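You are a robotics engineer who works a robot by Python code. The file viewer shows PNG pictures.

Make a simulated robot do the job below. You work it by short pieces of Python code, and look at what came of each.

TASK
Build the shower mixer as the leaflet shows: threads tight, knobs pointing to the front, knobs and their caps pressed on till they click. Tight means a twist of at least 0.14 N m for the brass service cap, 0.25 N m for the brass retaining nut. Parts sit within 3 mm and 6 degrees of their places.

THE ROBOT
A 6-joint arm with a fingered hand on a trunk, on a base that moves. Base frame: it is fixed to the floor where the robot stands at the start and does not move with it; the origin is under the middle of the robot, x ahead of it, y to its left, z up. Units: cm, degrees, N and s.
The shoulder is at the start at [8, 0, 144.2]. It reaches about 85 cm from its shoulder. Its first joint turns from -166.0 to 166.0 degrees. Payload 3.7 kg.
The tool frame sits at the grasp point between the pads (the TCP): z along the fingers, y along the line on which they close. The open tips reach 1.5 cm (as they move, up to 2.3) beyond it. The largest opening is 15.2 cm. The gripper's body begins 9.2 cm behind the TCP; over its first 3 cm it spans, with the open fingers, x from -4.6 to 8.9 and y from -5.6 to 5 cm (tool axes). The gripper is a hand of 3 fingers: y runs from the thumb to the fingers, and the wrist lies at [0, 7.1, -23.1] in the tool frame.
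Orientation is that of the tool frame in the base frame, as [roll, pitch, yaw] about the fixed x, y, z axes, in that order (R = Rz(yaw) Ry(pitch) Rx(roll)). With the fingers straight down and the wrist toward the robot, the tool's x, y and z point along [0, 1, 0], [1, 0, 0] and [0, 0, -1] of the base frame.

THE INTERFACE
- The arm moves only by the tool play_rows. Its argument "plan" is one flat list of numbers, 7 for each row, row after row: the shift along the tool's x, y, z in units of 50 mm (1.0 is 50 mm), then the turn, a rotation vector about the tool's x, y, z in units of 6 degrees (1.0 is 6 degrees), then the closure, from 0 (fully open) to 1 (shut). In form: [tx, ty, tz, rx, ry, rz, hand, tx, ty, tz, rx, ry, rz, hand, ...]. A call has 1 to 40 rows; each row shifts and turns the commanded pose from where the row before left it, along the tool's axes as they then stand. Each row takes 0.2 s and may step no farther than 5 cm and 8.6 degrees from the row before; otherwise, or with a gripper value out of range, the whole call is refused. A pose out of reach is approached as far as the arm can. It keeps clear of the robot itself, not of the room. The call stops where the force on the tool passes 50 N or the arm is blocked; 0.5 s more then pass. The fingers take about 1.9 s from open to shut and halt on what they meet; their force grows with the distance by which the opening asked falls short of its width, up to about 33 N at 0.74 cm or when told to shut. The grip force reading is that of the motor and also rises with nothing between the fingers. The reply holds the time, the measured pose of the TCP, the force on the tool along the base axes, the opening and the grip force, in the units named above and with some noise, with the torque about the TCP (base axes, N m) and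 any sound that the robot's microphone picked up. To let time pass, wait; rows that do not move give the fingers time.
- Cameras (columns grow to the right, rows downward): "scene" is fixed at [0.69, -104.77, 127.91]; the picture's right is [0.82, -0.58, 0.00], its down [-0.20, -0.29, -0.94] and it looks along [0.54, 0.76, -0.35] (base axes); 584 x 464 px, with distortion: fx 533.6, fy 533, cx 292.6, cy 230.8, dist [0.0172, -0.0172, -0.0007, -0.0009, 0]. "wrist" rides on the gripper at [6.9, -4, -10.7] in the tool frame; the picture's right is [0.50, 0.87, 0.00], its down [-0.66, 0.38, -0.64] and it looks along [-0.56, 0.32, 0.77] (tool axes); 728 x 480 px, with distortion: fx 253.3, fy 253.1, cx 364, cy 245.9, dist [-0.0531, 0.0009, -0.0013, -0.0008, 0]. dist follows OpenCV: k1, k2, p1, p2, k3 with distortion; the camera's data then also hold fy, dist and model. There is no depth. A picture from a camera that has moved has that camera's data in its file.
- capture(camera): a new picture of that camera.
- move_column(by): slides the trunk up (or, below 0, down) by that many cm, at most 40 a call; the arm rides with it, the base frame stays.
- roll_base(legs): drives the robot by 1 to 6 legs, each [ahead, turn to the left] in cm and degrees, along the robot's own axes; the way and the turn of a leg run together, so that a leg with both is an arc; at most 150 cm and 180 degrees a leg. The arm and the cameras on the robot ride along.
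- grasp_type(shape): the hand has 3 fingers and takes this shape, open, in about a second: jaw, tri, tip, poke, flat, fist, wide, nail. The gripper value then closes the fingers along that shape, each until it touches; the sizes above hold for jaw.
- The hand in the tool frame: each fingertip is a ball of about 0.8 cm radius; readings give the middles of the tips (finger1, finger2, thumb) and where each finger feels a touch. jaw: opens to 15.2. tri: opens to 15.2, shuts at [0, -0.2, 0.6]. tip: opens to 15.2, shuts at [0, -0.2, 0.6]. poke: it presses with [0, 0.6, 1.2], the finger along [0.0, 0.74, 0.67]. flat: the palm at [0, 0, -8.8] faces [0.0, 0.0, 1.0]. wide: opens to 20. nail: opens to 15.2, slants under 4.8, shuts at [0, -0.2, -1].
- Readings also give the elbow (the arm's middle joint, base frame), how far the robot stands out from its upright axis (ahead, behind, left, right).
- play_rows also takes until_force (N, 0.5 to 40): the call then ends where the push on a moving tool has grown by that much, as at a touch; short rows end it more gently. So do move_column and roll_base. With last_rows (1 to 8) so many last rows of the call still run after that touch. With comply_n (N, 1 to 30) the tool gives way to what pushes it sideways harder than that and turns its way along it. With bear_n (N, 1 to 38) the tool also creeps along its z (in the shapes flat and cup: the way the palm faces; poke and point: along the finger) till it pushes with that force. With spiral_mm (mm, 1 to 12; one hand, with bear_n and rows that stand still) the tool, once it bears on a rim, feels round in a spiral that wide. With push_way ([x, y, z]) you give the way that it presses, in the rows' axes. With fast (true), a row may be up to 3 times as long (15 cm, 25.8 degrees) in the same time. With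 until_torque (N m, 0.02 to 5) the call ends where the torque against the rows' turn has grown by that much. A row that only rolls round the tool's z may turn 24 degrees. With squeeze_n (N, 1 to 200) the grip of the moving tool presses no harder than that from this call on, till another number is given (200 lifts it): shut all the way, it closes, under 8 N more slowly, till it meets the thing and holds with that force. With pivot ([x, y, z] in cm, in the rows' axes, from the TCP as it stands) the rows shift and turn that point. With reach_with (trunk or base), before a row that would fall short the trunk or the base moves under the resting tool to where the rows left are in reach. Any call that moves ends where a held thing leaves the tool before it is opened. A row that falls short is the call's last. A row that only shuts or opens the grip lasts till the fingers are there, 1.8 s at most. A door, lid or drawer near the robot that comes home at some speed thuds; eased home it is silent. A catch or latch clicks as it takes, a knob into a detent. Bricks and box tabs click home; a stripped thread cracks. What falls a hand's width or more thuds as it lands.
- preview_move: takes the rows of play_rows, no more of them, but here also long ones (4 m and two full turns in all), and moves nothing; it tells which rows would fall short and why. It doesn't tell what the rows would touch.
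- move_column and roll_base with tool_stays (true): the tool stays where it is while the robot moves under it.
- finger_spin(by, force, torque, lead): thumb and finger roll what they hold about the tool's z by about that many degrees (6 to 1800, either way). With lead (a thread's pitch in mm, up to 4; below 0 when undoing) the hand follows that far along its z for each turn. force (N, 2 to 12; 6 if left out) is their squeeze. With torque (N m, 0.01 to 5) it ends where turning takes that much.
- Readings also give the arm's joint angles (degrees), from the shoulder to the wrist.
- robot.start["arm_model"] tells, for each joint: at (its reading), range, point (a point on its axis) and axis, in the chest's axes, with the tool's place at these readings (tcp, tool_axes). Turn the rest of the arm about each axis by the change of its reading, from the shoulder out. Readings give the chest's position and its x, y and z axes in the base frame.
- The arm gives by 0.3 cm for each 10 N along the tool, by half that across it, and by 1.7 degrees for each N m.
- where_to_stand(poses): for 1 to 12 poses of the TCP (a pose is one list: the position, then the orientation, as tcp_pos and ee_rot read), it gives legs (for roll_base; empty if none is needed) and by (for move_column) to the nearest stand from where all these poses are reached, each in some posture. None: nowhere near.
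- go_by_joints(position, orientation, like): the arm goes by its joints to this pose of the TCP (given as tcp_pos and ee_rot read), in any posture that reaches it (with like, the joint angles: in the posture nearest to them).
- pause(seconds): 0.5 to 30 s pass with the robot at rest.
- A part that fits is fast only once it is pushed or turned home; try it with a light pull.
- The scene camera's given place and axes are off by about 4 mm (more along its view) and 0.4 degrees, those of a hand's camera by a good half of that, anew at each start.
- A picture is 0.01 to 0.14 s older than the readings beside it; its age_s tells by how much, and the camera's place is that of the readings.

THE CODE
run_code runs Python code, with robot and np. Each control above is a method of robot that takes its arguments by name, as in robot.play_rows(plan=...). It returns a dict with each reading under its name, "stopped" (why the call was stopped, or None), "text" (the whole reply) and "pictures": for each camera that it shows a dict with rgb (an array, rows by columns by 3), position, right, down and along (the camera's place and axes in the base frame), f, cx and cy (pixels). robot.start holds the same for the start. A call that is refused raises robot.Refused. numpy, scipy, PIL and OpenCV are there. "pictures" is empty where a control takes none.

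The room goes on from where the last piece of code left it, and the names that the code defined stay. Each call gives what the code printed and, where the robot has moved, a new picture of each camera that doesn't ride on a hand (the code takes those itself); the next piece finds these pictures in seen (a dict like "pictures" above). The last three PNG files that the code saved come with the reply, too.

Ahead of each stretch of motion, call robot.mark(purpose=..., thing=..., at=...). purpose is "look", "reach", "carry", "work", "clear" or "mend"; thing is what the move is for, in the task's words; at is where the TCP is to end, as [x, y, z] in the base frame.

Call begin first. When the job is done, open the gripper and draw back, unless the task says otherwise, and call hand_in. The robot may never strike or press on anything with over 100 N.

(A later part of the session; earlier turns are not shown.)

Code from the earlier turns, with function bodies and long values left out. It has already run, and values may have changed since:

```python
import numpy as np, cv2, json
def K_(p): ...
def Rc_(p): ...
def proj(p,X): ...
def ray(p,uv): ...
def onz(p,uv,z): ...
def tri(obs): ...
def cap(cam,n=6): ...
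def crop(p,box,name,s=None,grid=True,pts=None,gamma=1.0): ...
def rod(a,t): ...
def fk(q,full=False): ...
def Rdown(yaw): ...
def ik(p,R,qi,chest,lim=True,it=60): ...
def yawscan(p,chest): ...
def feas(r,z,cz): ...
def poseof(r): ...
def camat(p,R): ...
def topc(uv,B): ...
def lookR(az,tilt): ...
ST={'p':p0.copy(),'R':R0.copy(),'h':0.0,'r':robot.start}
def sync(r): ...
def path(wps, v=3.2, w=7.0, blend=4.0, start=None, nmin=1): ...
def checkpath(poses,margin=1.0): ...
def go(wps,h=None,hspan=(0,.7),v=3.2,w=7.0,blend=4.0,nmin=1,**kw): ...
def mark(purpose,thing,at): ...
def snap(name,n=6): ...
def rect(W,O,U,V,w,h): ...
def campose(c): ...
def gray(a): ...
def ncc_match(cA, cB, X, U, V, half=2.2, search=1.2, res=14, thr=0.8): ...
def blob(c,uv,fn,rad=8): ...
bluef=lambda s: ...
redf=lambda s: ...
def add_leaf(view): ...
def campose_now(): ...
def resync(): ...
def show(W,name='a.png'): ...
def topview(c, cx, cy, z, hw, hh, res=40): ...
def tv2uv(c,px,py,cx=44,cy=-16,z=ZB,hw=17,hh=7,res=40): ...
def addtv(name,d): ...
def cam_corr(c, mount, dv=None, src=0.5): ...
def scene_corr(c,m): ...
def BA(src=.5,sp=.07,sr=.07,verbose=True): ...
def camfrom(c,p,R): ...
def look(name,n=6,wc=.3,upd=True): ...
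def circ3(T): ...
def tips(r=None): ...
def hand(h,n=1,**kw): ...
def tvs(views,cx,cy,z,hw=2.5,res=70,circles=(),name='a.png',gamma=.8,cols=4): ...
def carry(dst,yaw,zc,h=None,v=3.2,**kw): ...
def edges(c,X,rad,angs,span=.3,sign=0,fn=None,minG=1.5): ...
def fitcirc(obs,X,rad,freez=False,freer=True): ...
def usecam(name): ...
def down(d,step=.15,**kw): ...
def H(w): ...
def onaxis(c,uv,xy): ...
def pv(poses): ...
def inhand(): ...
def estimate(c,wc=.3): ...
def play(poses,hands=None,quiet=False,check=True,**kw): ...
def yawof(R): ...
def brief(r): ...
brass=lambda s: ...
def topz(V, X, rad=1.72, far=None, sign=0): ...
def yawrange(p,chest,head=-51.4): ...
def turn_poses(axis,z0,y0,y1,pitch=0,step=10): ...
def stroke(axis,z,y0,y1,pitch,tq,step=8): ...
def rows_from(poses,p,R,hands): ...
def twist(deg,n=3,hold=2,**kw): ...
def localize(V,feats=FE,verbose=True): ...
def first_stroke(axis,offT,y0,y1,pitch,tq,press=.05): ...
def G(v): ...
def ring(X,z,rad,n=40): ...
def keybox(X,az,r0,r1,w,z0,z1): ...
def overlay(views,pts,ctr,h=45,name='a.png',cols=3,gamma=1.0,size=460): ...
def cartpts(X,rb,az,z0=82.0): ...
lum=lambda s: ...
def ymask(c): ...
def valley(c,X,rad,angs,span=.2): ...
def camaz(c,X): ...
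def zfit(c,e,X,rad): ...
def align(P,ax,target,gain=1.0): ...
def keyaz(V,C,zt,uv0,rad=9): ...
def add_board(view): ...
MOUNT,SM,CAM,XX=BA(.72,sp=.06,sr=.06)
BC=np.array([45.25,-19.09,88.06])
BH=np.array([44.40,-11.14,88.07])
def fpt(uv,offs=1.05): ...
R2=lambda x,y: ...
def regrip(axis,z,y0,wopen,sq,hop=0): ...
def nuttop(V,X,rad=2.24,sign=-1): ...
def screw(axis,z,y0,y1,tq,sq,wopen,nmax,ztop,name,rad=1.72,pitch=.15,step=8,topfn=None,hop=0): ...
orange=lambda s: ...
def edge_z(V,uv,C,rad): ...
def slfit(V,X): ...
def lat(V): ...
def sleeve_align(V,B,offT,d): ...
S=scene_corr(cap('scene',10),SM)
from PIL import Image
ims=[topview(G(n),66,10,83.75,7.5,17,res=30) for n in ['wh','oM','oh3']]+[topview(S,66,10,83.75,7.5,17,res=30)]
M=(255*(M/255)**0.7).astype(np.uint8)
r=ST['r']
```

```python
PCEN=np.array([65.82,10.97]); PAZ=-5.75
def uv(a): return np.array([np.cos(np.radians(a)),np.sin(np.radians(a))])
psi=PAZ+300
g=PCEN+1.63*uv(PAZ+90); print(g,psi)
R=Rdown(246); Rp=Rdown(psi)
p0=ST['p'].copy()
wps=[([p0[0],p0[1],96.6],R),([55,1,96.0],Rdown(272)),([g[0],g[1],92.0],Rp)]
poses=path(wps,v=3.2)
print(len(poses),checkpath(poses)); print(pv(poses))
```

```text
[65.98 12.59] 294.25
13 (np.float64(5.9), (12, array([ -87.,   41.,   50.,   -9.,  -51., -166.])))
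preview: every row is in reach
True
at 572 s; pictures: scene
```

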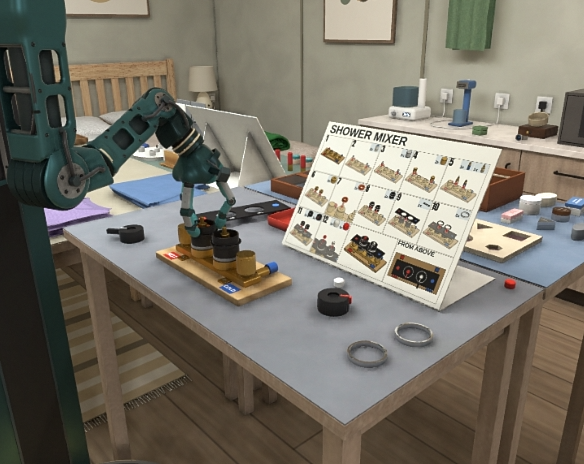

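```python
mark('clear','left sleeve',[p0[0],p0[1],96.6])
hand(H(6.6))
mark('reach','cover plate',[g[0],g[1],84.0])
r=go(wps,h=0.0,hspan=(0.3,0.95),v=3.2)
V=look('ph'); show(V)
crop(V,(200,60,540,400),'b.png',gamma=0.7)
```

```text
time: 573.4 | tcp_pos: [44.51, -11.08, 91.51] | ee_rot: [-179.6, 0.0, -114.1] | force: [-0.3, -0.1, 0.0] | mean force: [0.14, -0.05, 1.01] | torque: [-0.04, -0.01, -0.02] | grip_width: 6.6 | grasp_force: 0.1 | joint angles: [-81.3, -10.0, 0.0, 122.0, -31.6, -86.0, -131.4] | joints allow a turn about the tool's z of: [40.0, -30.0]
  ST [ 44.48 -11.14  91.5 ] yaw 245.9
time: 576.4 | tcp_pos: [66.07, 12.72, 91.99] | ee_rot: [179.7, -0.2, -65.6] | force: [-0.1, 0.4, 0.3] | torque: [0.0, 0.02, -0.02] | grip_width: 13.87 | grasp_force: 0.1 | joint angles: [-86.8, 41.1, 0.0, 48.5, -9.2, -50.7, -165.9] | joints allow a turn about the tool's z of: [40.0, 0.0]
  ST [65.98 12.59 92.  ] yaw 294.2
look ph cam-cmd [-0.1   0.03 -0.13] tcp-cmd [ 0.09  0.13 -0.01] rot [-0.17  0.06  0.06]
at 576 s; pictures: scene, a.png, b.png
```

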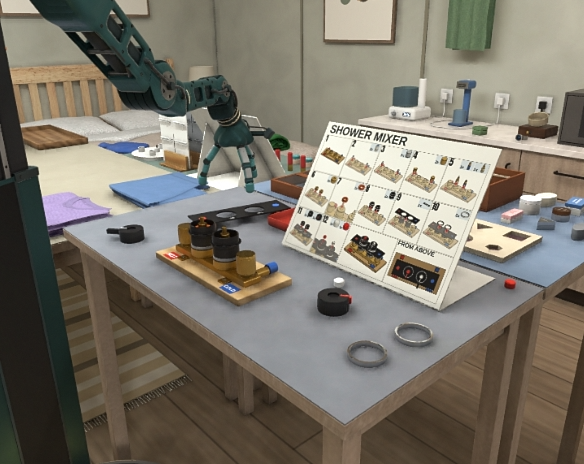

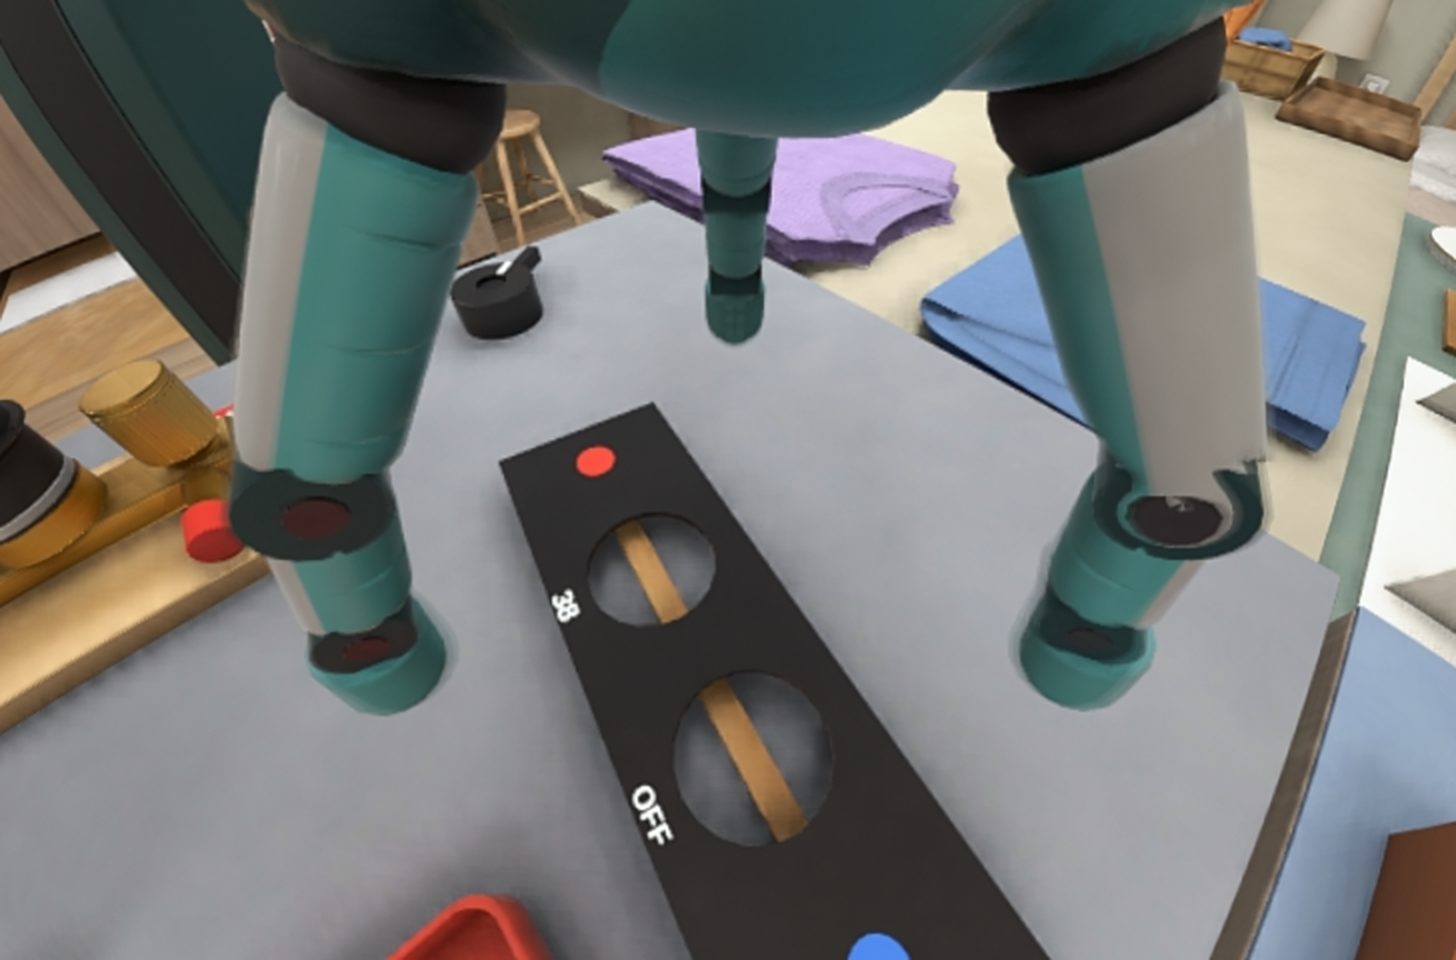

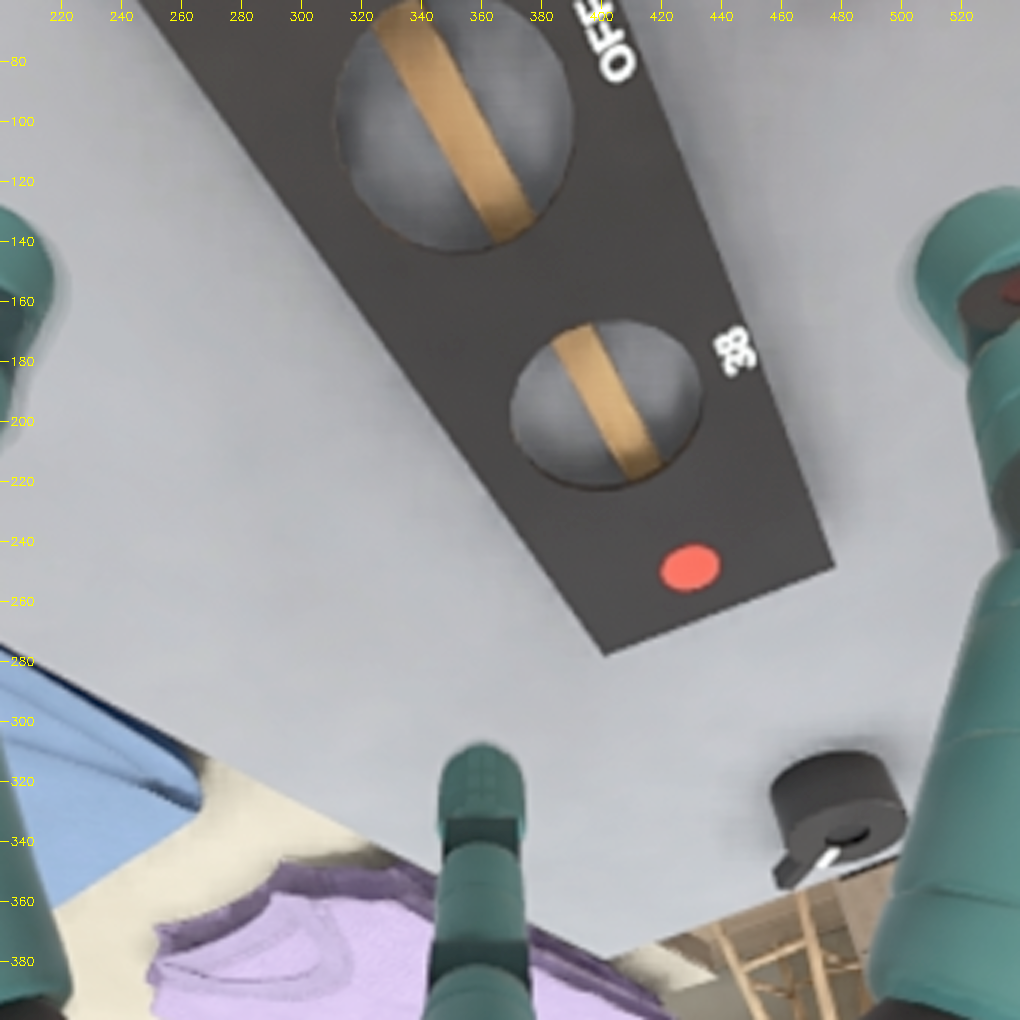

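```python
from scipy.optimize import least_squares
from scipy.ndimage import map_coordinates, gaussian_filter1d
from scipy.spatial.transform import Rotation as Rot
V=look('ph2')
PS=dict(a=4.1,b=12.85,rh=2.63,t=0.3,d=4.0)
def plR(P): return Rot.from_euler('xyz',[P[4],P[5],P[3]],degrees=True).as_matrix()
def pl_samples(PS):
    # (kind,param) -> local point, outward normal (away from the material)
    L=[]
    for s in np.linspace(-0.95,0.95,40): L+= [('L',s,1),('L',s,-1)]
    for s in np.linspace(-0.9,0.9,12): L+= [('S',s,1),('S',s,-1)]
    for a in np.arange(0,360,8): L+=[('H',a,1),('H',a,-1)]
    return L
def pl_pt(sm,PS):
    k,s,sg=sm
    if k=='L': return np.array([s*PS['b'],sg*PS['a'],0.]),np.array([0,sg,0.]),np.array([1.,0,0])
    if k=='S': return np.array([sg*PS['b'],s*PS['a'],0.]),np.array([sg,0,0.]),np.array([0,1.,0])
    u=np.r_[uv(s),0]
    return np.array([sg*PS['d'],0,0])+PS['rh']*u,-u,np.array([-u[1],u[0],0])
def pl_world(sm,P,PS,c):
    X,n,tg=pl_pt(sm,PS); Rm=plR(P); Xw=Rm@X+P[:3]; nw=Rm@n
    if nw@(np.array(c['position'])-Xw)>0: Xw=Xw-Rm[:,2]*PS['t']
    return Xw,nw,Rm@tg
def pl_obs(c,P,PS,span=4.0,minG=10,dark=75):
    g=c['rgb'].astype(float).mean(2); Hh,Ww=g.shape; O=[]
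    for sm in pl_samples(PS):
        Xw,nw,tw=pl_world(sm,P,PS,c)
        if (Xw-np.array(c['position']))@np.array(c['along'])<3: continue
        p=np.ravel(proj(c,Xw)); pt=np.ravel(proj(c,Xw+0.05*tw))-p; pn=np.ravel(proj(c,Xw+0.05*nw))-p
        if not(8<p[0]<Ww-8 and 8<p[1]<Hh-8): continue
        nn=np.array([pt[1],-pt[0]]); nn/=np.linalg.norm(nn)
        if nn@pn<0: nn=-nn
        s=np.arange(-span-2,span+2.01,0.25)
        prof=map_coordinates(g,[p[1]+s*nn[1],p[0]+s*nn[0]],order=1)
        gr=gaussian_filter1d(prof,2,order=1)*4
        i=8+np.argmax(gr[8:-8])
        if gr[i]<minG or i in(8,len(s)-9): continue
        if prof[max(i-9,0)]>dark: continue
        col=c['rgb'][int(round(p[1]+(s[i]-2.5)*nn[1])),int(round(p[0]+(s[i]-2.5)*nn[0]))].astype(float)
        if col.max()-col.min()>18: continue
        den=gr[i-1]-2*gr[i]+gr[i+1]; si=s[i]+(0.25*0.5*(gr[i-1]-gr[i+1])/den if den<0 else 0)
        O.append((c,sm,p+si*nn,nn))
    return O
def pl_fit(views,P,PS,free=(0,1,3),fs=(),span=4.0,its=2,**kw):
    P=np.array(P,float); PS=dict(PS)
    for it in range(its):
        O=sum([pl_obs(c,P,PS,span if it==0 else 2.0,**kw) for c in views],[])
        def res(x):
            Q=P.copy(); Q[list(free)]=x[:len(free)]; S2=dict(PS); S2.update(dict(zip(fs,x[len(free):])))
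            return np.array([(np.ravel(proj(c,pl_world(sm,Q,S2,c)[0]))-p)@nn for c,sm,p,nn in O])
        s=least_squares(res,np.r_[P[list(free)],[PS[k] for k in fs]],loss='soft_l1',f_scale=0.3)
        P[list(free)]=s.x[:len(free)]; PS.update(dict(zip(fs,s.x[len(free):])))
    return P,PS,np.median(np.abs(s.fun)),len(O)
P0=np.array([65.82,10.97,83.75,-5.75,0,0])
for vs,fr,fs in [([V],(0,1,3),('a','b','rh','t','d')),([G('oM')],(0,1,3),('a','b','rh','t','d')),([V,G('oM'),G('wh'),G('oh3'),G('k2H')],(0,1,2,3),('a','b','rh','t','d'))]:
    P,S2,e,n=pl_fit(vs,P0,PS,fr,fs); print(np.round(P,2),{k:round(v,3) for k,v in S2.items()},round(e,2),n)
```

```text
look ph2 cam-cmd [-0.07 -0.02 -0.07] tcp-cmd [0.12 0.09 0.06] rot [-0.05  0.01  0.01]
[65.93 10.85 83.75 -5.58  0.    0.  ] {'a': np.float64(4.177), 'b': np.float64(12.916), 'rh': np.float64(2.622), 't': np.float64(0.329), 'd': np.float64(3.984)} 0.1 127
[65.7  10.87 83.75 -5.44  0.    0.  ] {'a': np.float64(4.209), 'b': np.float64(12.92), 'rh': np.float64(2.544), 't': np.float64(0.113), 'd': np.float64(3.904)} 0.14 88
[65.85 10.88 83.75 -5.56  0.    0.  ] {'a': np.float64(4.17), 'b': np.float64(12.927), 'rh': np.float64(2.656), 't': np.float64(0.328), 'd': np.float64(3.992)} 0.41 421
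at 576 s; pictures: none, as the robot has not moved
```

```python
PS=dict(a=4.17,b=12.92,rh=2.64,t=0.33,d=4.0)
PP=np.array([65.88,10.87,83.75,-5.57,0,0])
g=PP[:2]+1.66*uv(PP[3]+90); Rp=Rdown(PP[3]+300)
mark('reach','cover plate',[g[0],g[1],84.05])
r=robot.move_column(by=-3.6); ST['r']=r; brief(r); sync(r)
print(ST['p'])
r=go([([g[0],g[1],84.05],Rp)],v=1.5,h=0.0)
V=look('pg'); show(V)
print(r['fingertips'])
P,S2,e,n=pl_fit([V],PP,PS,(0,1,2,3)); print(np.round(P,2),e,n)
```

```text
[66.01 12.69 88.37]
time: 579.1 | tcp_pos: [65.96, 12.5, 83.83] | ee_rot: [-179.8, 0.0, -65.7] | force: [-1.1, 0.1, 0.6] | torque: [0.01, -0.03, 0.01] | grip_width: 15.1 | grasp_force: 0.0 | joint angles: [-86.6, 44.0, 0.0, 32.8, -11.2, -37.6, -162.8] | joints allow a turn about the tool's z of: [20.0, 0.0]
  ST [66.04 12.52 84.05] yaw 294.4
look pg cam-cmd [-0.1  -0.05 -0.15] tcp-cmd [-0.08 -0.02 -0.22] rot [ 0.11 -0.02 -0.07]
[[7.35, 4.21, 0.62], [-7.34, 4.19, 0.62], [0.0, -8.55, 0.54]]
[65.96 10.9  83.77 -5.54  0.    0.  ] 0.11358184369149552 105
at 579 s; pictures: scene, a.png
```

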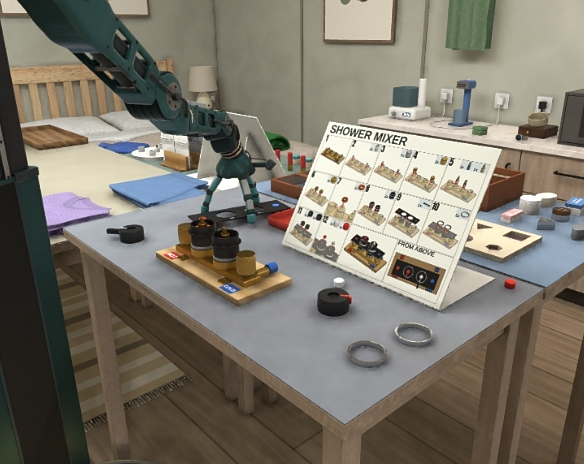

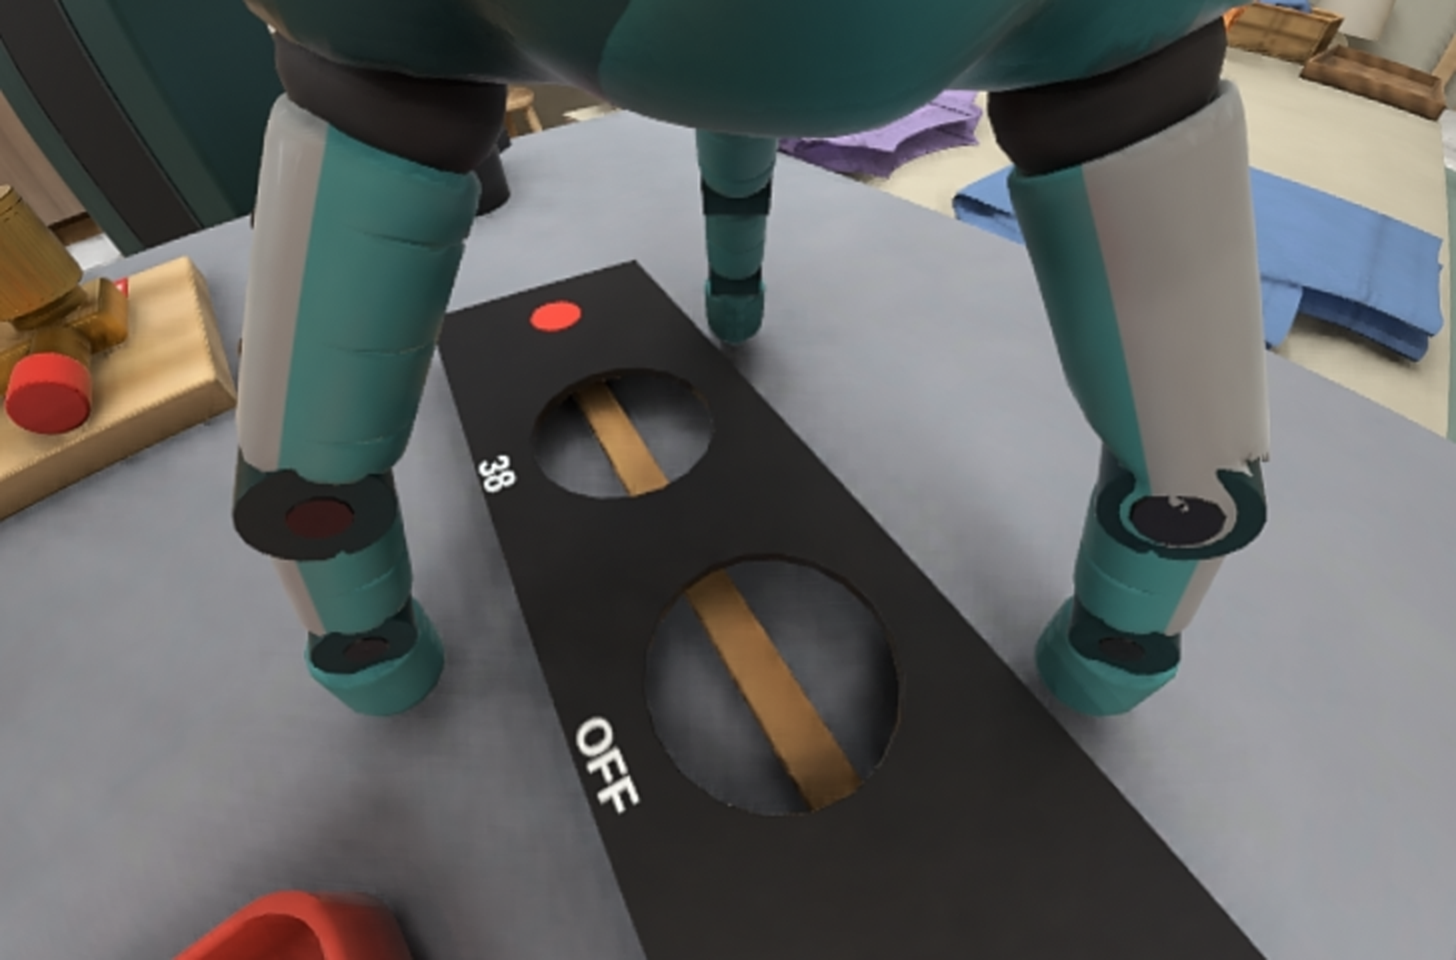

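```python
r=hand(1,squeeze_n=12)
print(r['fingertips'],r.get('touch'))
V=look('pc'); show(V)
P,S2,e,n=pl_fit([V],P,PS,(0,1,2,3,4,5),span=6); print(np.round(P,2),e,n)
```

```text
time: 581.2 | tcp_pos: [65.95, 12.5, 83.84] | ee_rot: [-179.7, 0.1, -65.7] | force: [0.3, -0.3, 0.5] | mean force: [0.1, 0.1, 0.1] | torque: [-0.01, -0.06, -0.01] | grip_width: 11.56 | grasp_force: 11.9 | touch: [[5.05, 2.96, 0.51], [-5.12, 3.69, 0.66], [0.65, -6.09, 0.44]] | joint angles: [-86.5, 43.9, 0.0, 33.0, -11.1, -37.7, -163.0] | joints allow a turn about the tool's z of: [20.0, 0.0]
  ST [65.98 12.49 83.93] yaw 294.4
[[5.59, 3.26, 0.56], [-5.68, 3.28, 0.5], [0.0, -6.42, 0.64]] [[5.05, 2.96, 0.51], [-5.12, 3.69, 0.66], [0.65, -6.09, 0.44]]
look pc cam-cmd [-0.03 -0.01 -0.  ] tcp-cmd [-0.03  0.01 -0.09] rot [ 0.09 -0.04 -0.  ]
[65.94 10.85 83.77 -5.86  0.04  0.02] 0.10760114718766305 94
at 581 s; pictures: scene, a.png
```

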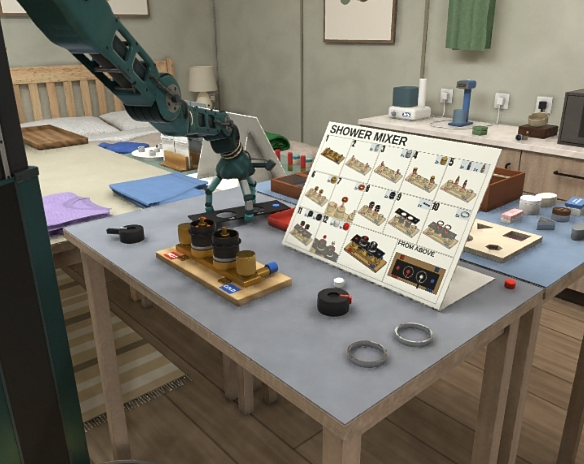

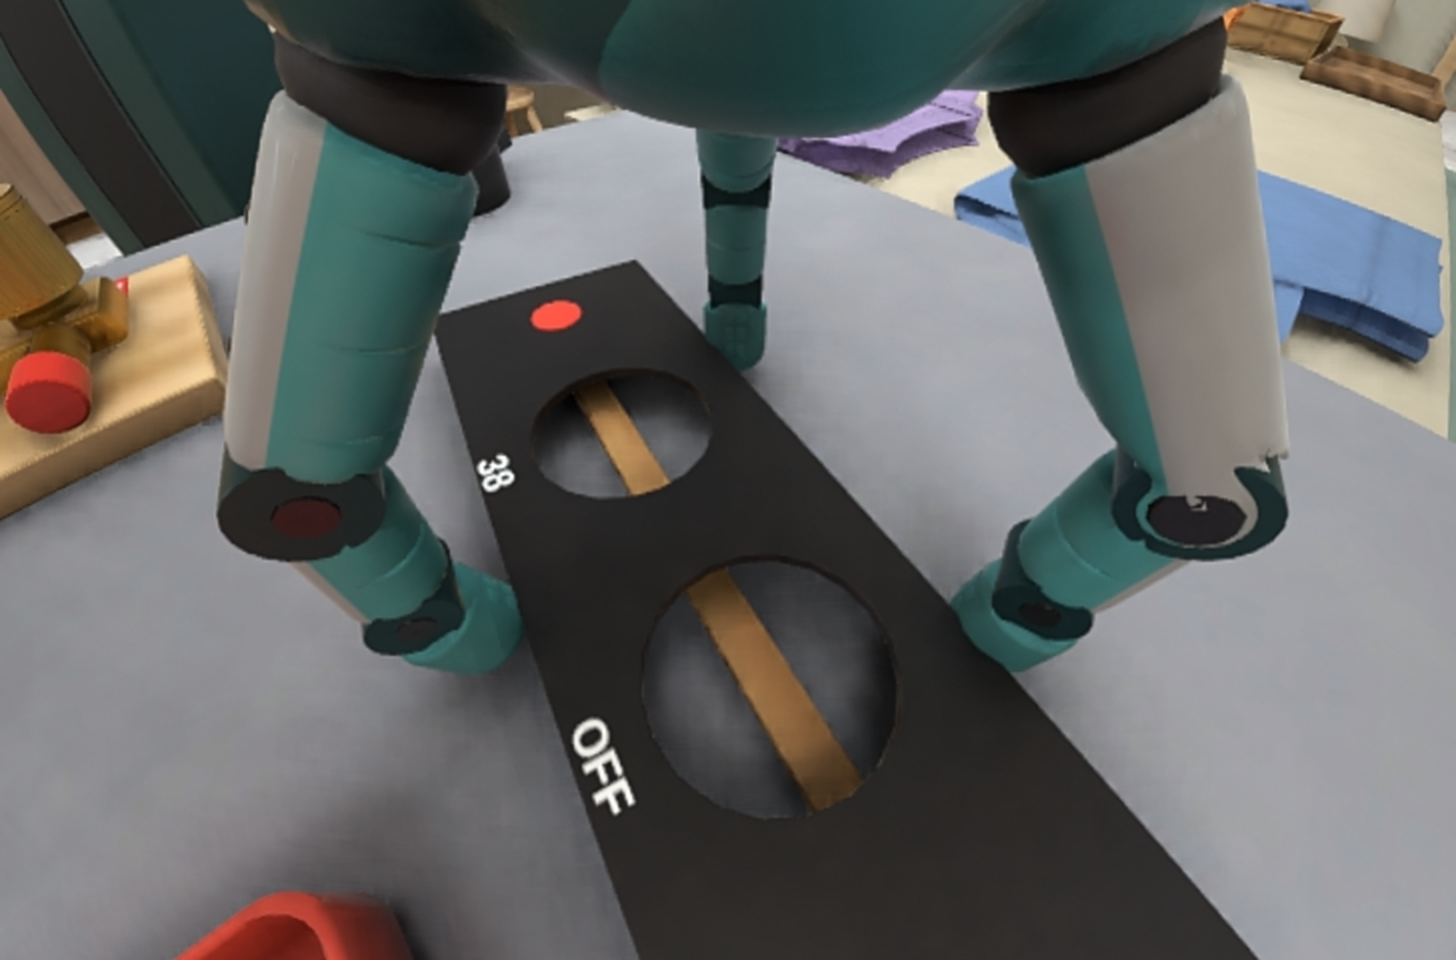

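```python
def pl_rel(P):
    return ST['R'].T@(P[:3]-ST['p']), ST['R'].T@plR(P)
def pl_abs(rel,p,R):
    e=Rot.from_matrix(R@rel[1]).as_euler('xyz',degrees=True)
    return np.r_[p+R@rel[0],e[2],e[0],e[1]]
rel=pl_rel(P)
MID=(BH[:2]+BC[:2])/2; AZ=np.degrees(np.arctan2(*(BC[:2]-BH[:2])[::-1])); print(MID,AZ)
def tool_for(rel,Pt):
    Rt=plR(Pt)@rel[1].T
    return Pt[:3]-Rt@rel[0],Rt
pt,Rt=tool_for(rel,np.r_[MID,94.8,AZ,0,0]); print(pt,yawof(Rt))
mark('carry','cover plate',[pt[0],pt[1],90.4])
p0=ST['p'].copy()
r=go([([p0[0],p0[1],87.5],ST['R'])],v=1.0)
V=look('pl'); show(V)
P,S2,e,n=pl_fit([V],pl_abs(rel,ST['p'],ST['R']),PS,(0,1,2,3,4,5),span=6); print(np.round(P,2),e,n)
rel2=pl_rel(P); print(rel[0],rel2[0])
```

```text
[ 44.83 -15.12] -83.89722034634421
[ 46.43 -14.79  94.94] 216.32607596035947
time: 582.6 | tcp_pos: [66.09, 12.63, 86.11] | ee_rot: [-179.7, 0.1, -65.7] | force: [-0.2, 0.0, -0.1] | torque: [0.03, 0.03, -0.02] | grip_width: 4.03 | grasp_force: 12.4 | joint angles: [-86.6, 41.6, 0.0, 42.7, -9.7, -45.0, -164.9] | joints allow a turn about the tool's z of: [30.0, 0.0] | stopped in row 5: the held thing left the tool; the commanded pose is now the measured one
  ST [66.03 12.54 86.08] yaw 294.4
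look pl cam-cmd [-0.04 -0.05  0.01] tcp-cmd [0.06 0.09 0.03] rot [0.   0.02 0.02]
[ 66.95   7.06  90.63 -23.93  40.04 -26.41] 1.878279930725892e-07 3
[1.49 0.69 0.14] [ 5.36  1.4  -4.56]
at 583 s; pictures: scene, a.png
```

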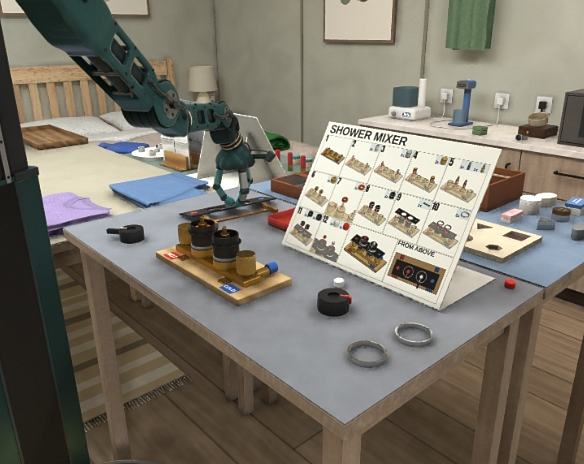

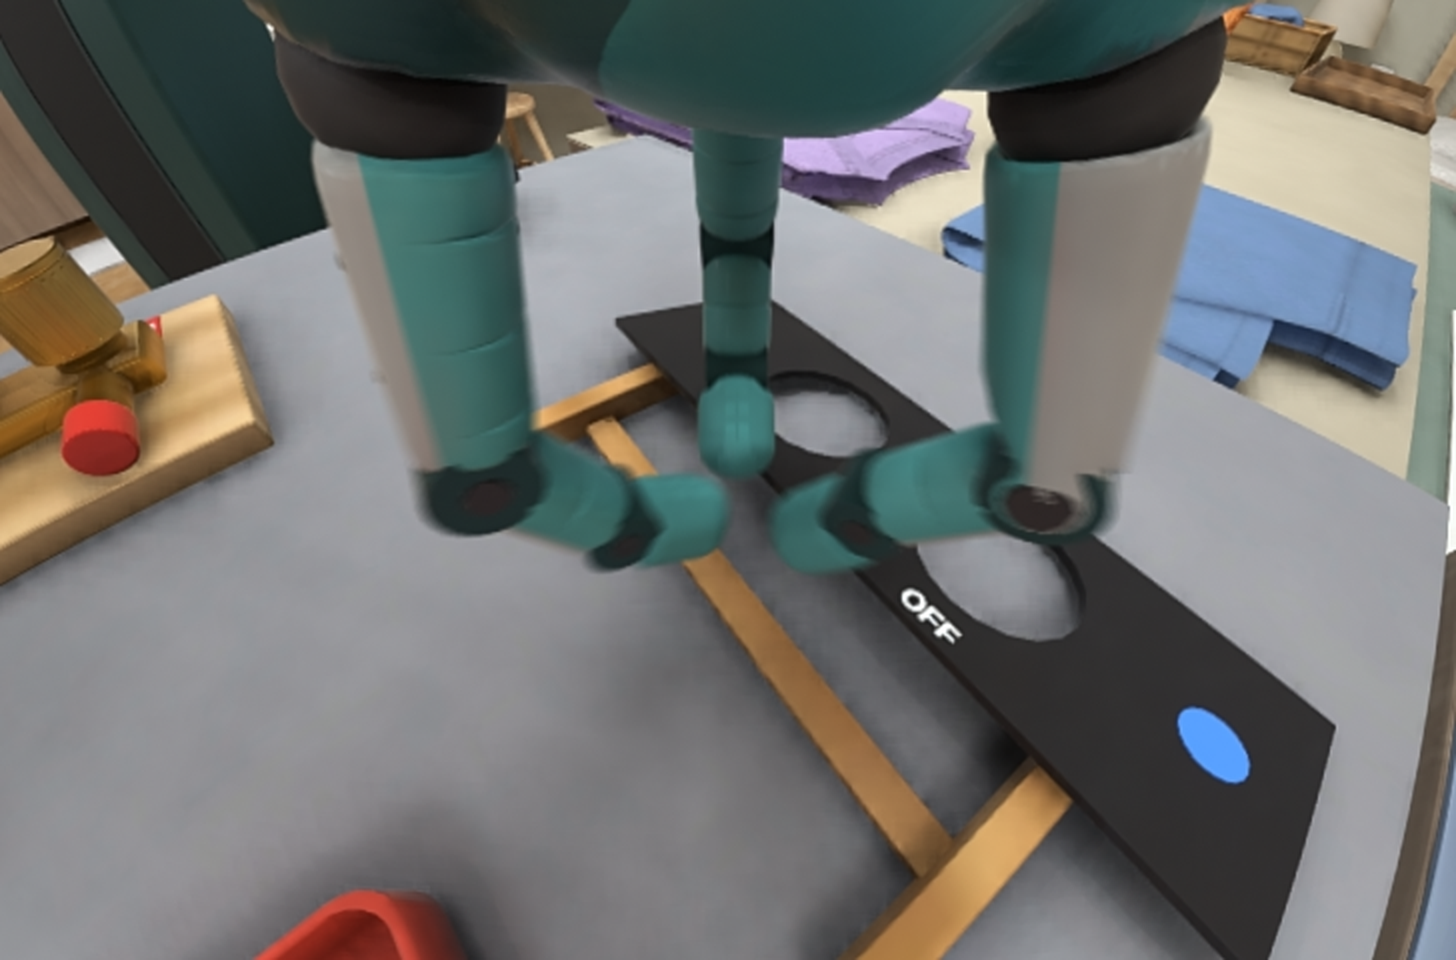

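```python
V=look('pm'); show(V)
S=scene_corr(cap('scene',12),SM)
crop(S,(165,180,305,240),'b.png',gamma=0.7)
ims=[topview(V,66,13,z,11,17,res=28) for z in (83.44,82.0)]
M=np.hstack(ims).astype(float); M=(255*(M/255)**0.7).astype(np.uint8); Image.fromarray(M).save('c.png')
```

```text
look pm cam-cmd [-0.03 -0.05 -0.02] tcp-cmd [0.07 0.1  0.02] rot [-0.    0.01  0.01]
at 584 s; pictures: a.png, b.png, c.png
```

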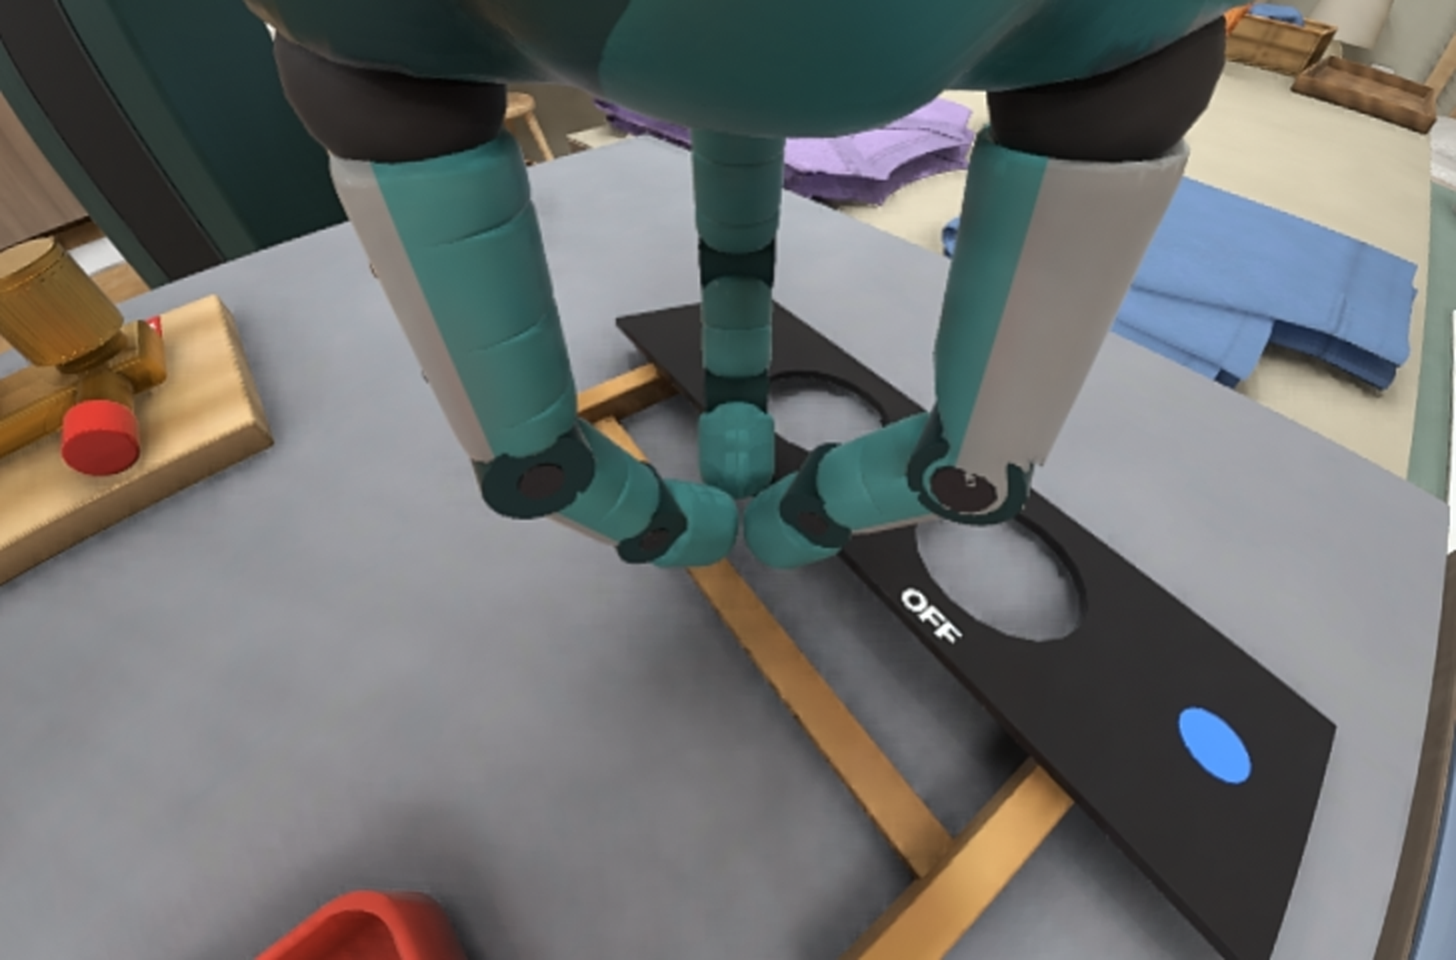

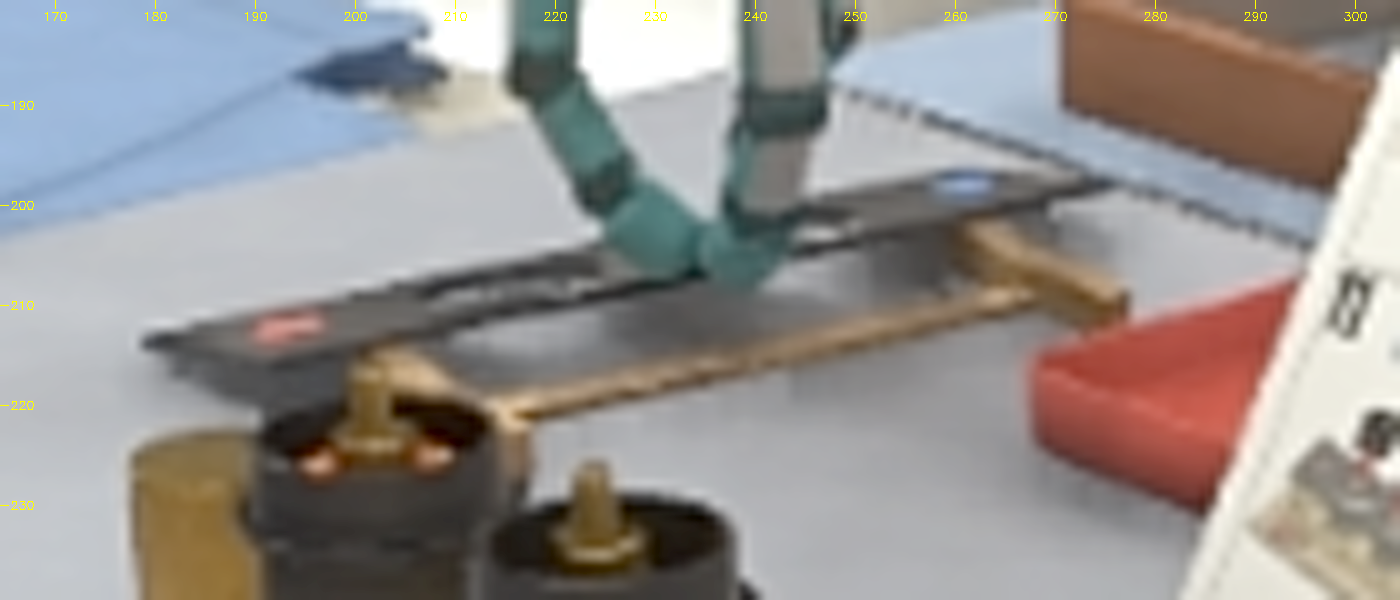

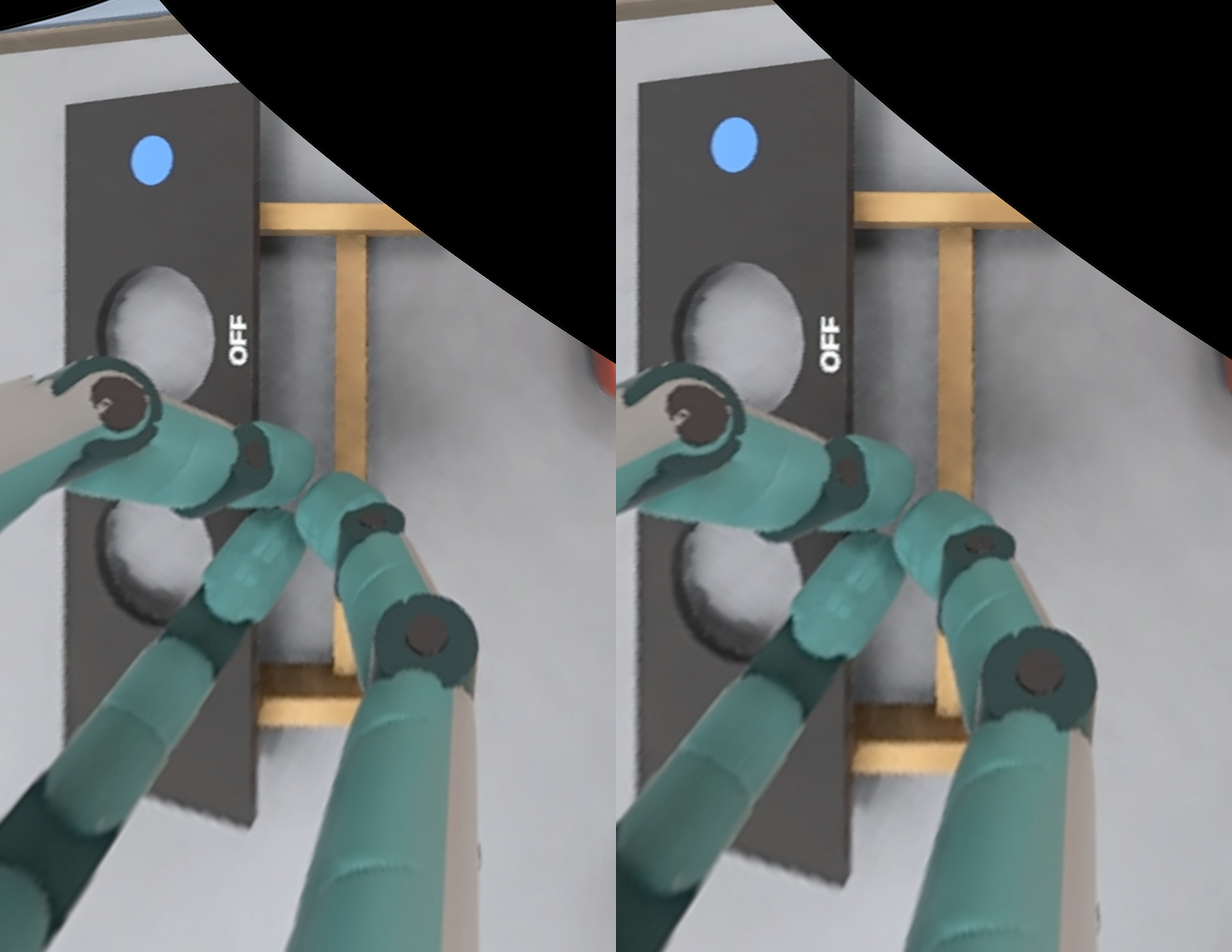

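```python
def sh(X,Y): return np.array([727.75-X/2,479.75-Y/2])
pts=[((12.92,4.17,0),sh(1335,726)),((-12.92,-4.17,0),sh(615,319)),((10.45,0,0),sh(1214,745)),((4,0,0),sh(1001,572))]
def res(P): return np.concatenate([np.ravel(proj(V,plR(P)@np.array(X)+P[:3]))-p for X,p in pts])
s=least_squares(res,[66.5,18.5,83,0,-12,0]); print(np.round(s.x,2),np.round(s.fun,1))
P,S2,e,n=pl_fit([V],s.x,PS,(0,1,2,3,4,5),span=4,its=3); print(np.round(P,2),e,n)
for X in [(-12.9,-4.17),(12.9,-4.17),(12.9,4.17),(-12.9,4.17)]: print(np.round(plR(P)@np.r_[X,0]+P[:3],2))
PT=P.copy()
crop(V,(150,0,460,330),'a.png',gamma=0.8)
crop(G('ph2'),(300,40,450,240),'b.png',gamma=0.6)
```

```text
[ 67.07  18.85  82.98   0.59 -10.63   0.78] [ 0.7 -0.3  0.5 -1.2  0.3 -1.6 -1.5  3.1]
[ 66.91  18.83  83.11  -0.3  -11.17  -0.17] 0.11163263809331514 106
[53.99 14.81 83.88]
[79.79 14.67 83.95]
[79.84 22.85 82.34]
[54.04 22.99 82.26]
at 584 s; pictures: a.png, b.png
```

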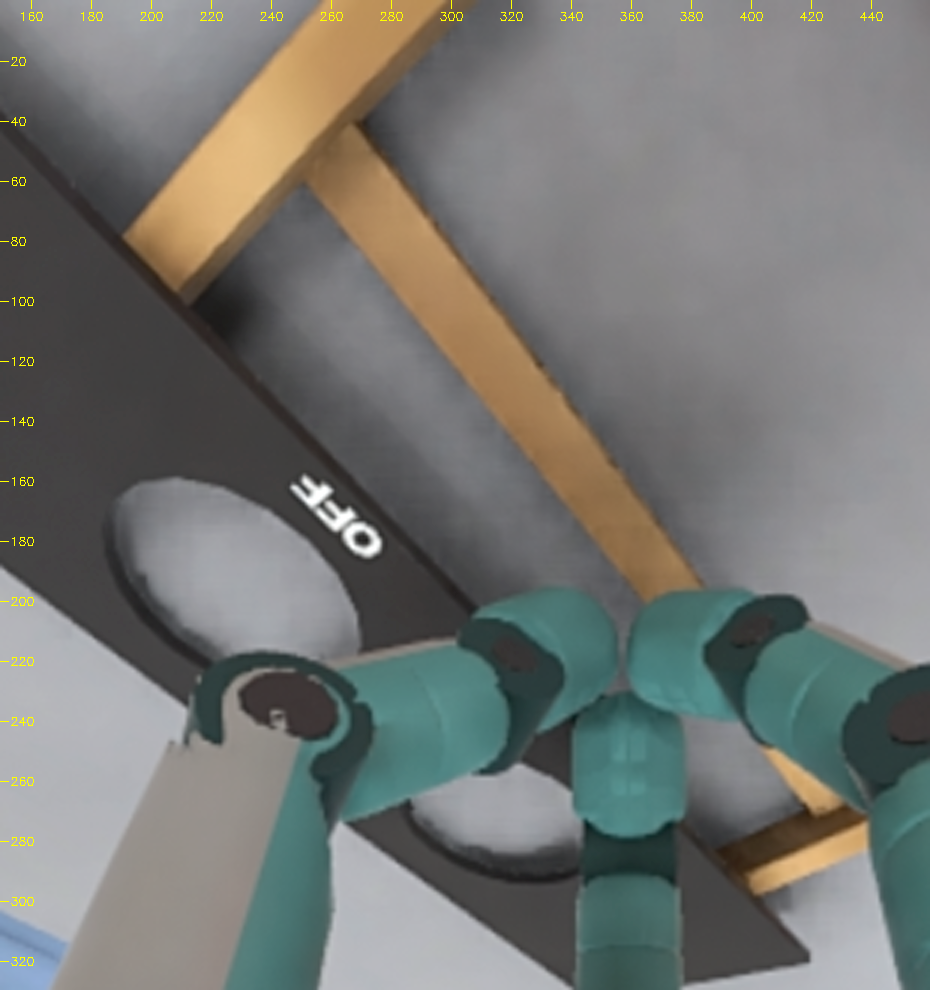

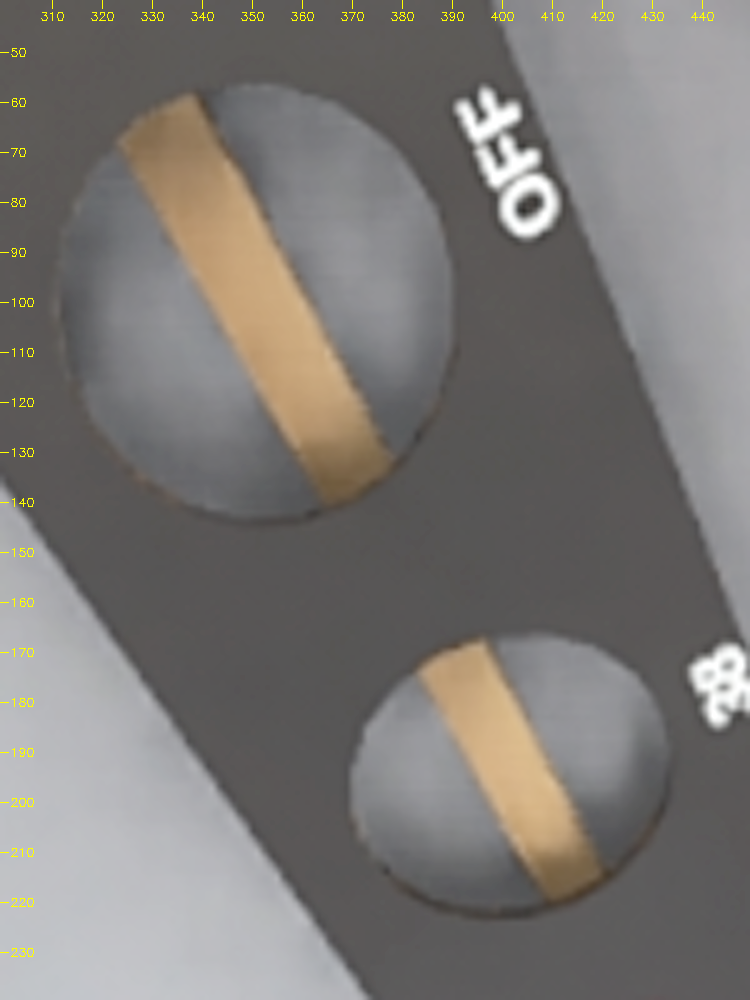

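```python
def Rz(a): return Rot.from_euler('z',a,degrees=True).as_matrix()
def hole_pose(P,dz=0.0,dpsi=0):
    Rm=plR(P); return P[:3]+Rm@np.array([0,-2.23,0.3+dz]), Rm@Rdown(300+dpsi)
def simcheck(poses,dtr):
    r0=ST['r']; r1=dict(r0); r1['chest position']=list(np.array(r0['chest position'])+[0,0,dtr]); ST['r']=r1
    try: return checkpath(poses)
    except Exception as e: return repr(e)
    finally: ST['r']=r0
pg,Rg=hole_pose(PT); ph_,_=hole_pose(PT,2.6); print(pg,ph_)
for dtr in [0,-3,-5,-7,-9]:
    poses=path([(ph_,Rg),(pg,Rg)],v=1.5)
    print(dtr,simcheck(poses,dtr), simcheck(poses[-1:],dtr))
for tz in [134,132,130]:
    print(tz,yawrange(np.array([71.9,11.75,84.0]),np.array([12.75,-13.37,tz])),yawrange(np.array([64,9.5,84.0]),np.array([12.75,-13.37,tz])))
for tz in [142,144,146,147.5]:
    print(tz,[yawrange(np.array([45.67,-23.05,z]),np.array([12.75,-13.37,tz])) for z in (95,90.4)])
```

```text
[66.9  16.7  83.83] [66.9  17.2  86.38]
0 (-99, (2, array([ -91.,   52.,   23.,  -16.,  -40., -163.]), np.float64(1.499834574845382))) (-99, (0, array([ -92.,   55.,   13.,  -22.,  -33., -158.]), np.float64(3.6417329040283777)))
-3 (-99, (2, array([ -91.,   59.,   13.,  -19.,  -38., -159.]), np.float64(0.13841585845940066))) (-99, (0, array([ -92.,   57.,   13.,  -22.,  -36., -159.]), np.float64(2.4853408536671973)))
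-5 (-99, (3, array([ -92.,   66.,    0.,  -23.,  -34., -157.]), np.float64(1.1326647018288953))) (-99, (0, array([ -92.,   59.,   13.,  -21.,  -39., -160.]), np.float64(1.7977041702827956)))
-7 (-99, (3, array([ -92.,   65.,    7.,  -21.,  -40., -160.]), np.float64(0.4545120997067018))) (-99, (0, array([ -92.,   64.,    6.,  -21.,  -39., -160.]), np.float64(1.185935415393844)))
-9 (-99, (4, array([ -93.,   65.,   10.,  -21.,  -43., -161.]), np.float64(0.25248796756003283))) (-99, (0, array([ -92.,   60.,   19.,  -19.,  -47., -163.]), np.float64(0.39554539283746215)))
134 None (294, 219, 75)
132 None (294, 210, 84)
130 (292, 277, 15) (294, 204, 90)
142 [(255, 186, 69), (255, 174, 81)]
144 [(255, 183, 72), (255, 168, 87)]
146 [(255, 177, 78), (255, 162, 93)]
147.5 [(255, 171, 84), (255, 159, 96)]
at 584 s; pictures: none, as the robot has not moved
```

```python
def end_pose(P,dz=0.0):
    Rm=plR(P); return P[:3]+Rm@np.array([7.98,0,0.35+dz]), Rm@Rdown(270)
PD=np.array([64.2,11.75,83.77,-3,0,0])
for dtr in [-10,-11,-12,-14]:
    poses=path([(ph_,Rg),(pg,Rg)],v=1.5)
    pd_,Rd=hole_pose(PD); pe,Re=end_pose(PD)
    poses2=poses+path([(ph_,Rg),(pd_+[0,0,1.5],Rd),(pd_,Rd),(pd_+[0,0,3],Rd),(pe+[0,0,3],Re),(pe,Re)],v=1.5,start=(pg,Rg))
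    print(dtr,simcheck(poses,dtr),simcheck(poses2,dtr))
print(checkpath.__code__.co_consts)
```

```text
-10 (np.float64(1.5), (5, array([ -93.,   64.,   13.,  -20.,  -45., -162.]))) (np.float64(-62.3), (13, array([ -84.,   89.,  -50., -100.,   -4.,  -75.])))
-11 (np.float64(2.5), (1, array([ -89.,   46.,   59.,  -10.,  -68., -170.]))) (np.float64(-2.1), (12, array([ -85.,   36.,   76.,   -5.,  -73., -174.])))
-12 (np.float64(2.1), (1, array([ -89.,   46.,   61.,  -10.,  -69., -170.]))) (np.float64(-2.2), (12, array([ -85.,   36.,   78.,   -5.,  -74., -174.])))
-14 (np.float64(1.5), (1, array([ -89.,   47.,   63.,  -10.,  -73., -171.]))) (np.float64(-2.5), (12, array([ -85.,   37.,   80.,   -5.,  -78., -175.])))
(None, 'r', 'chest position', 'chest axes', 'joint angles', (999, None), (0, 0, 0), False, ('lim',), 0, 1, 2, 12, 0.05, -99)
at 584 s; pictures: none, as the robot has not moved
```

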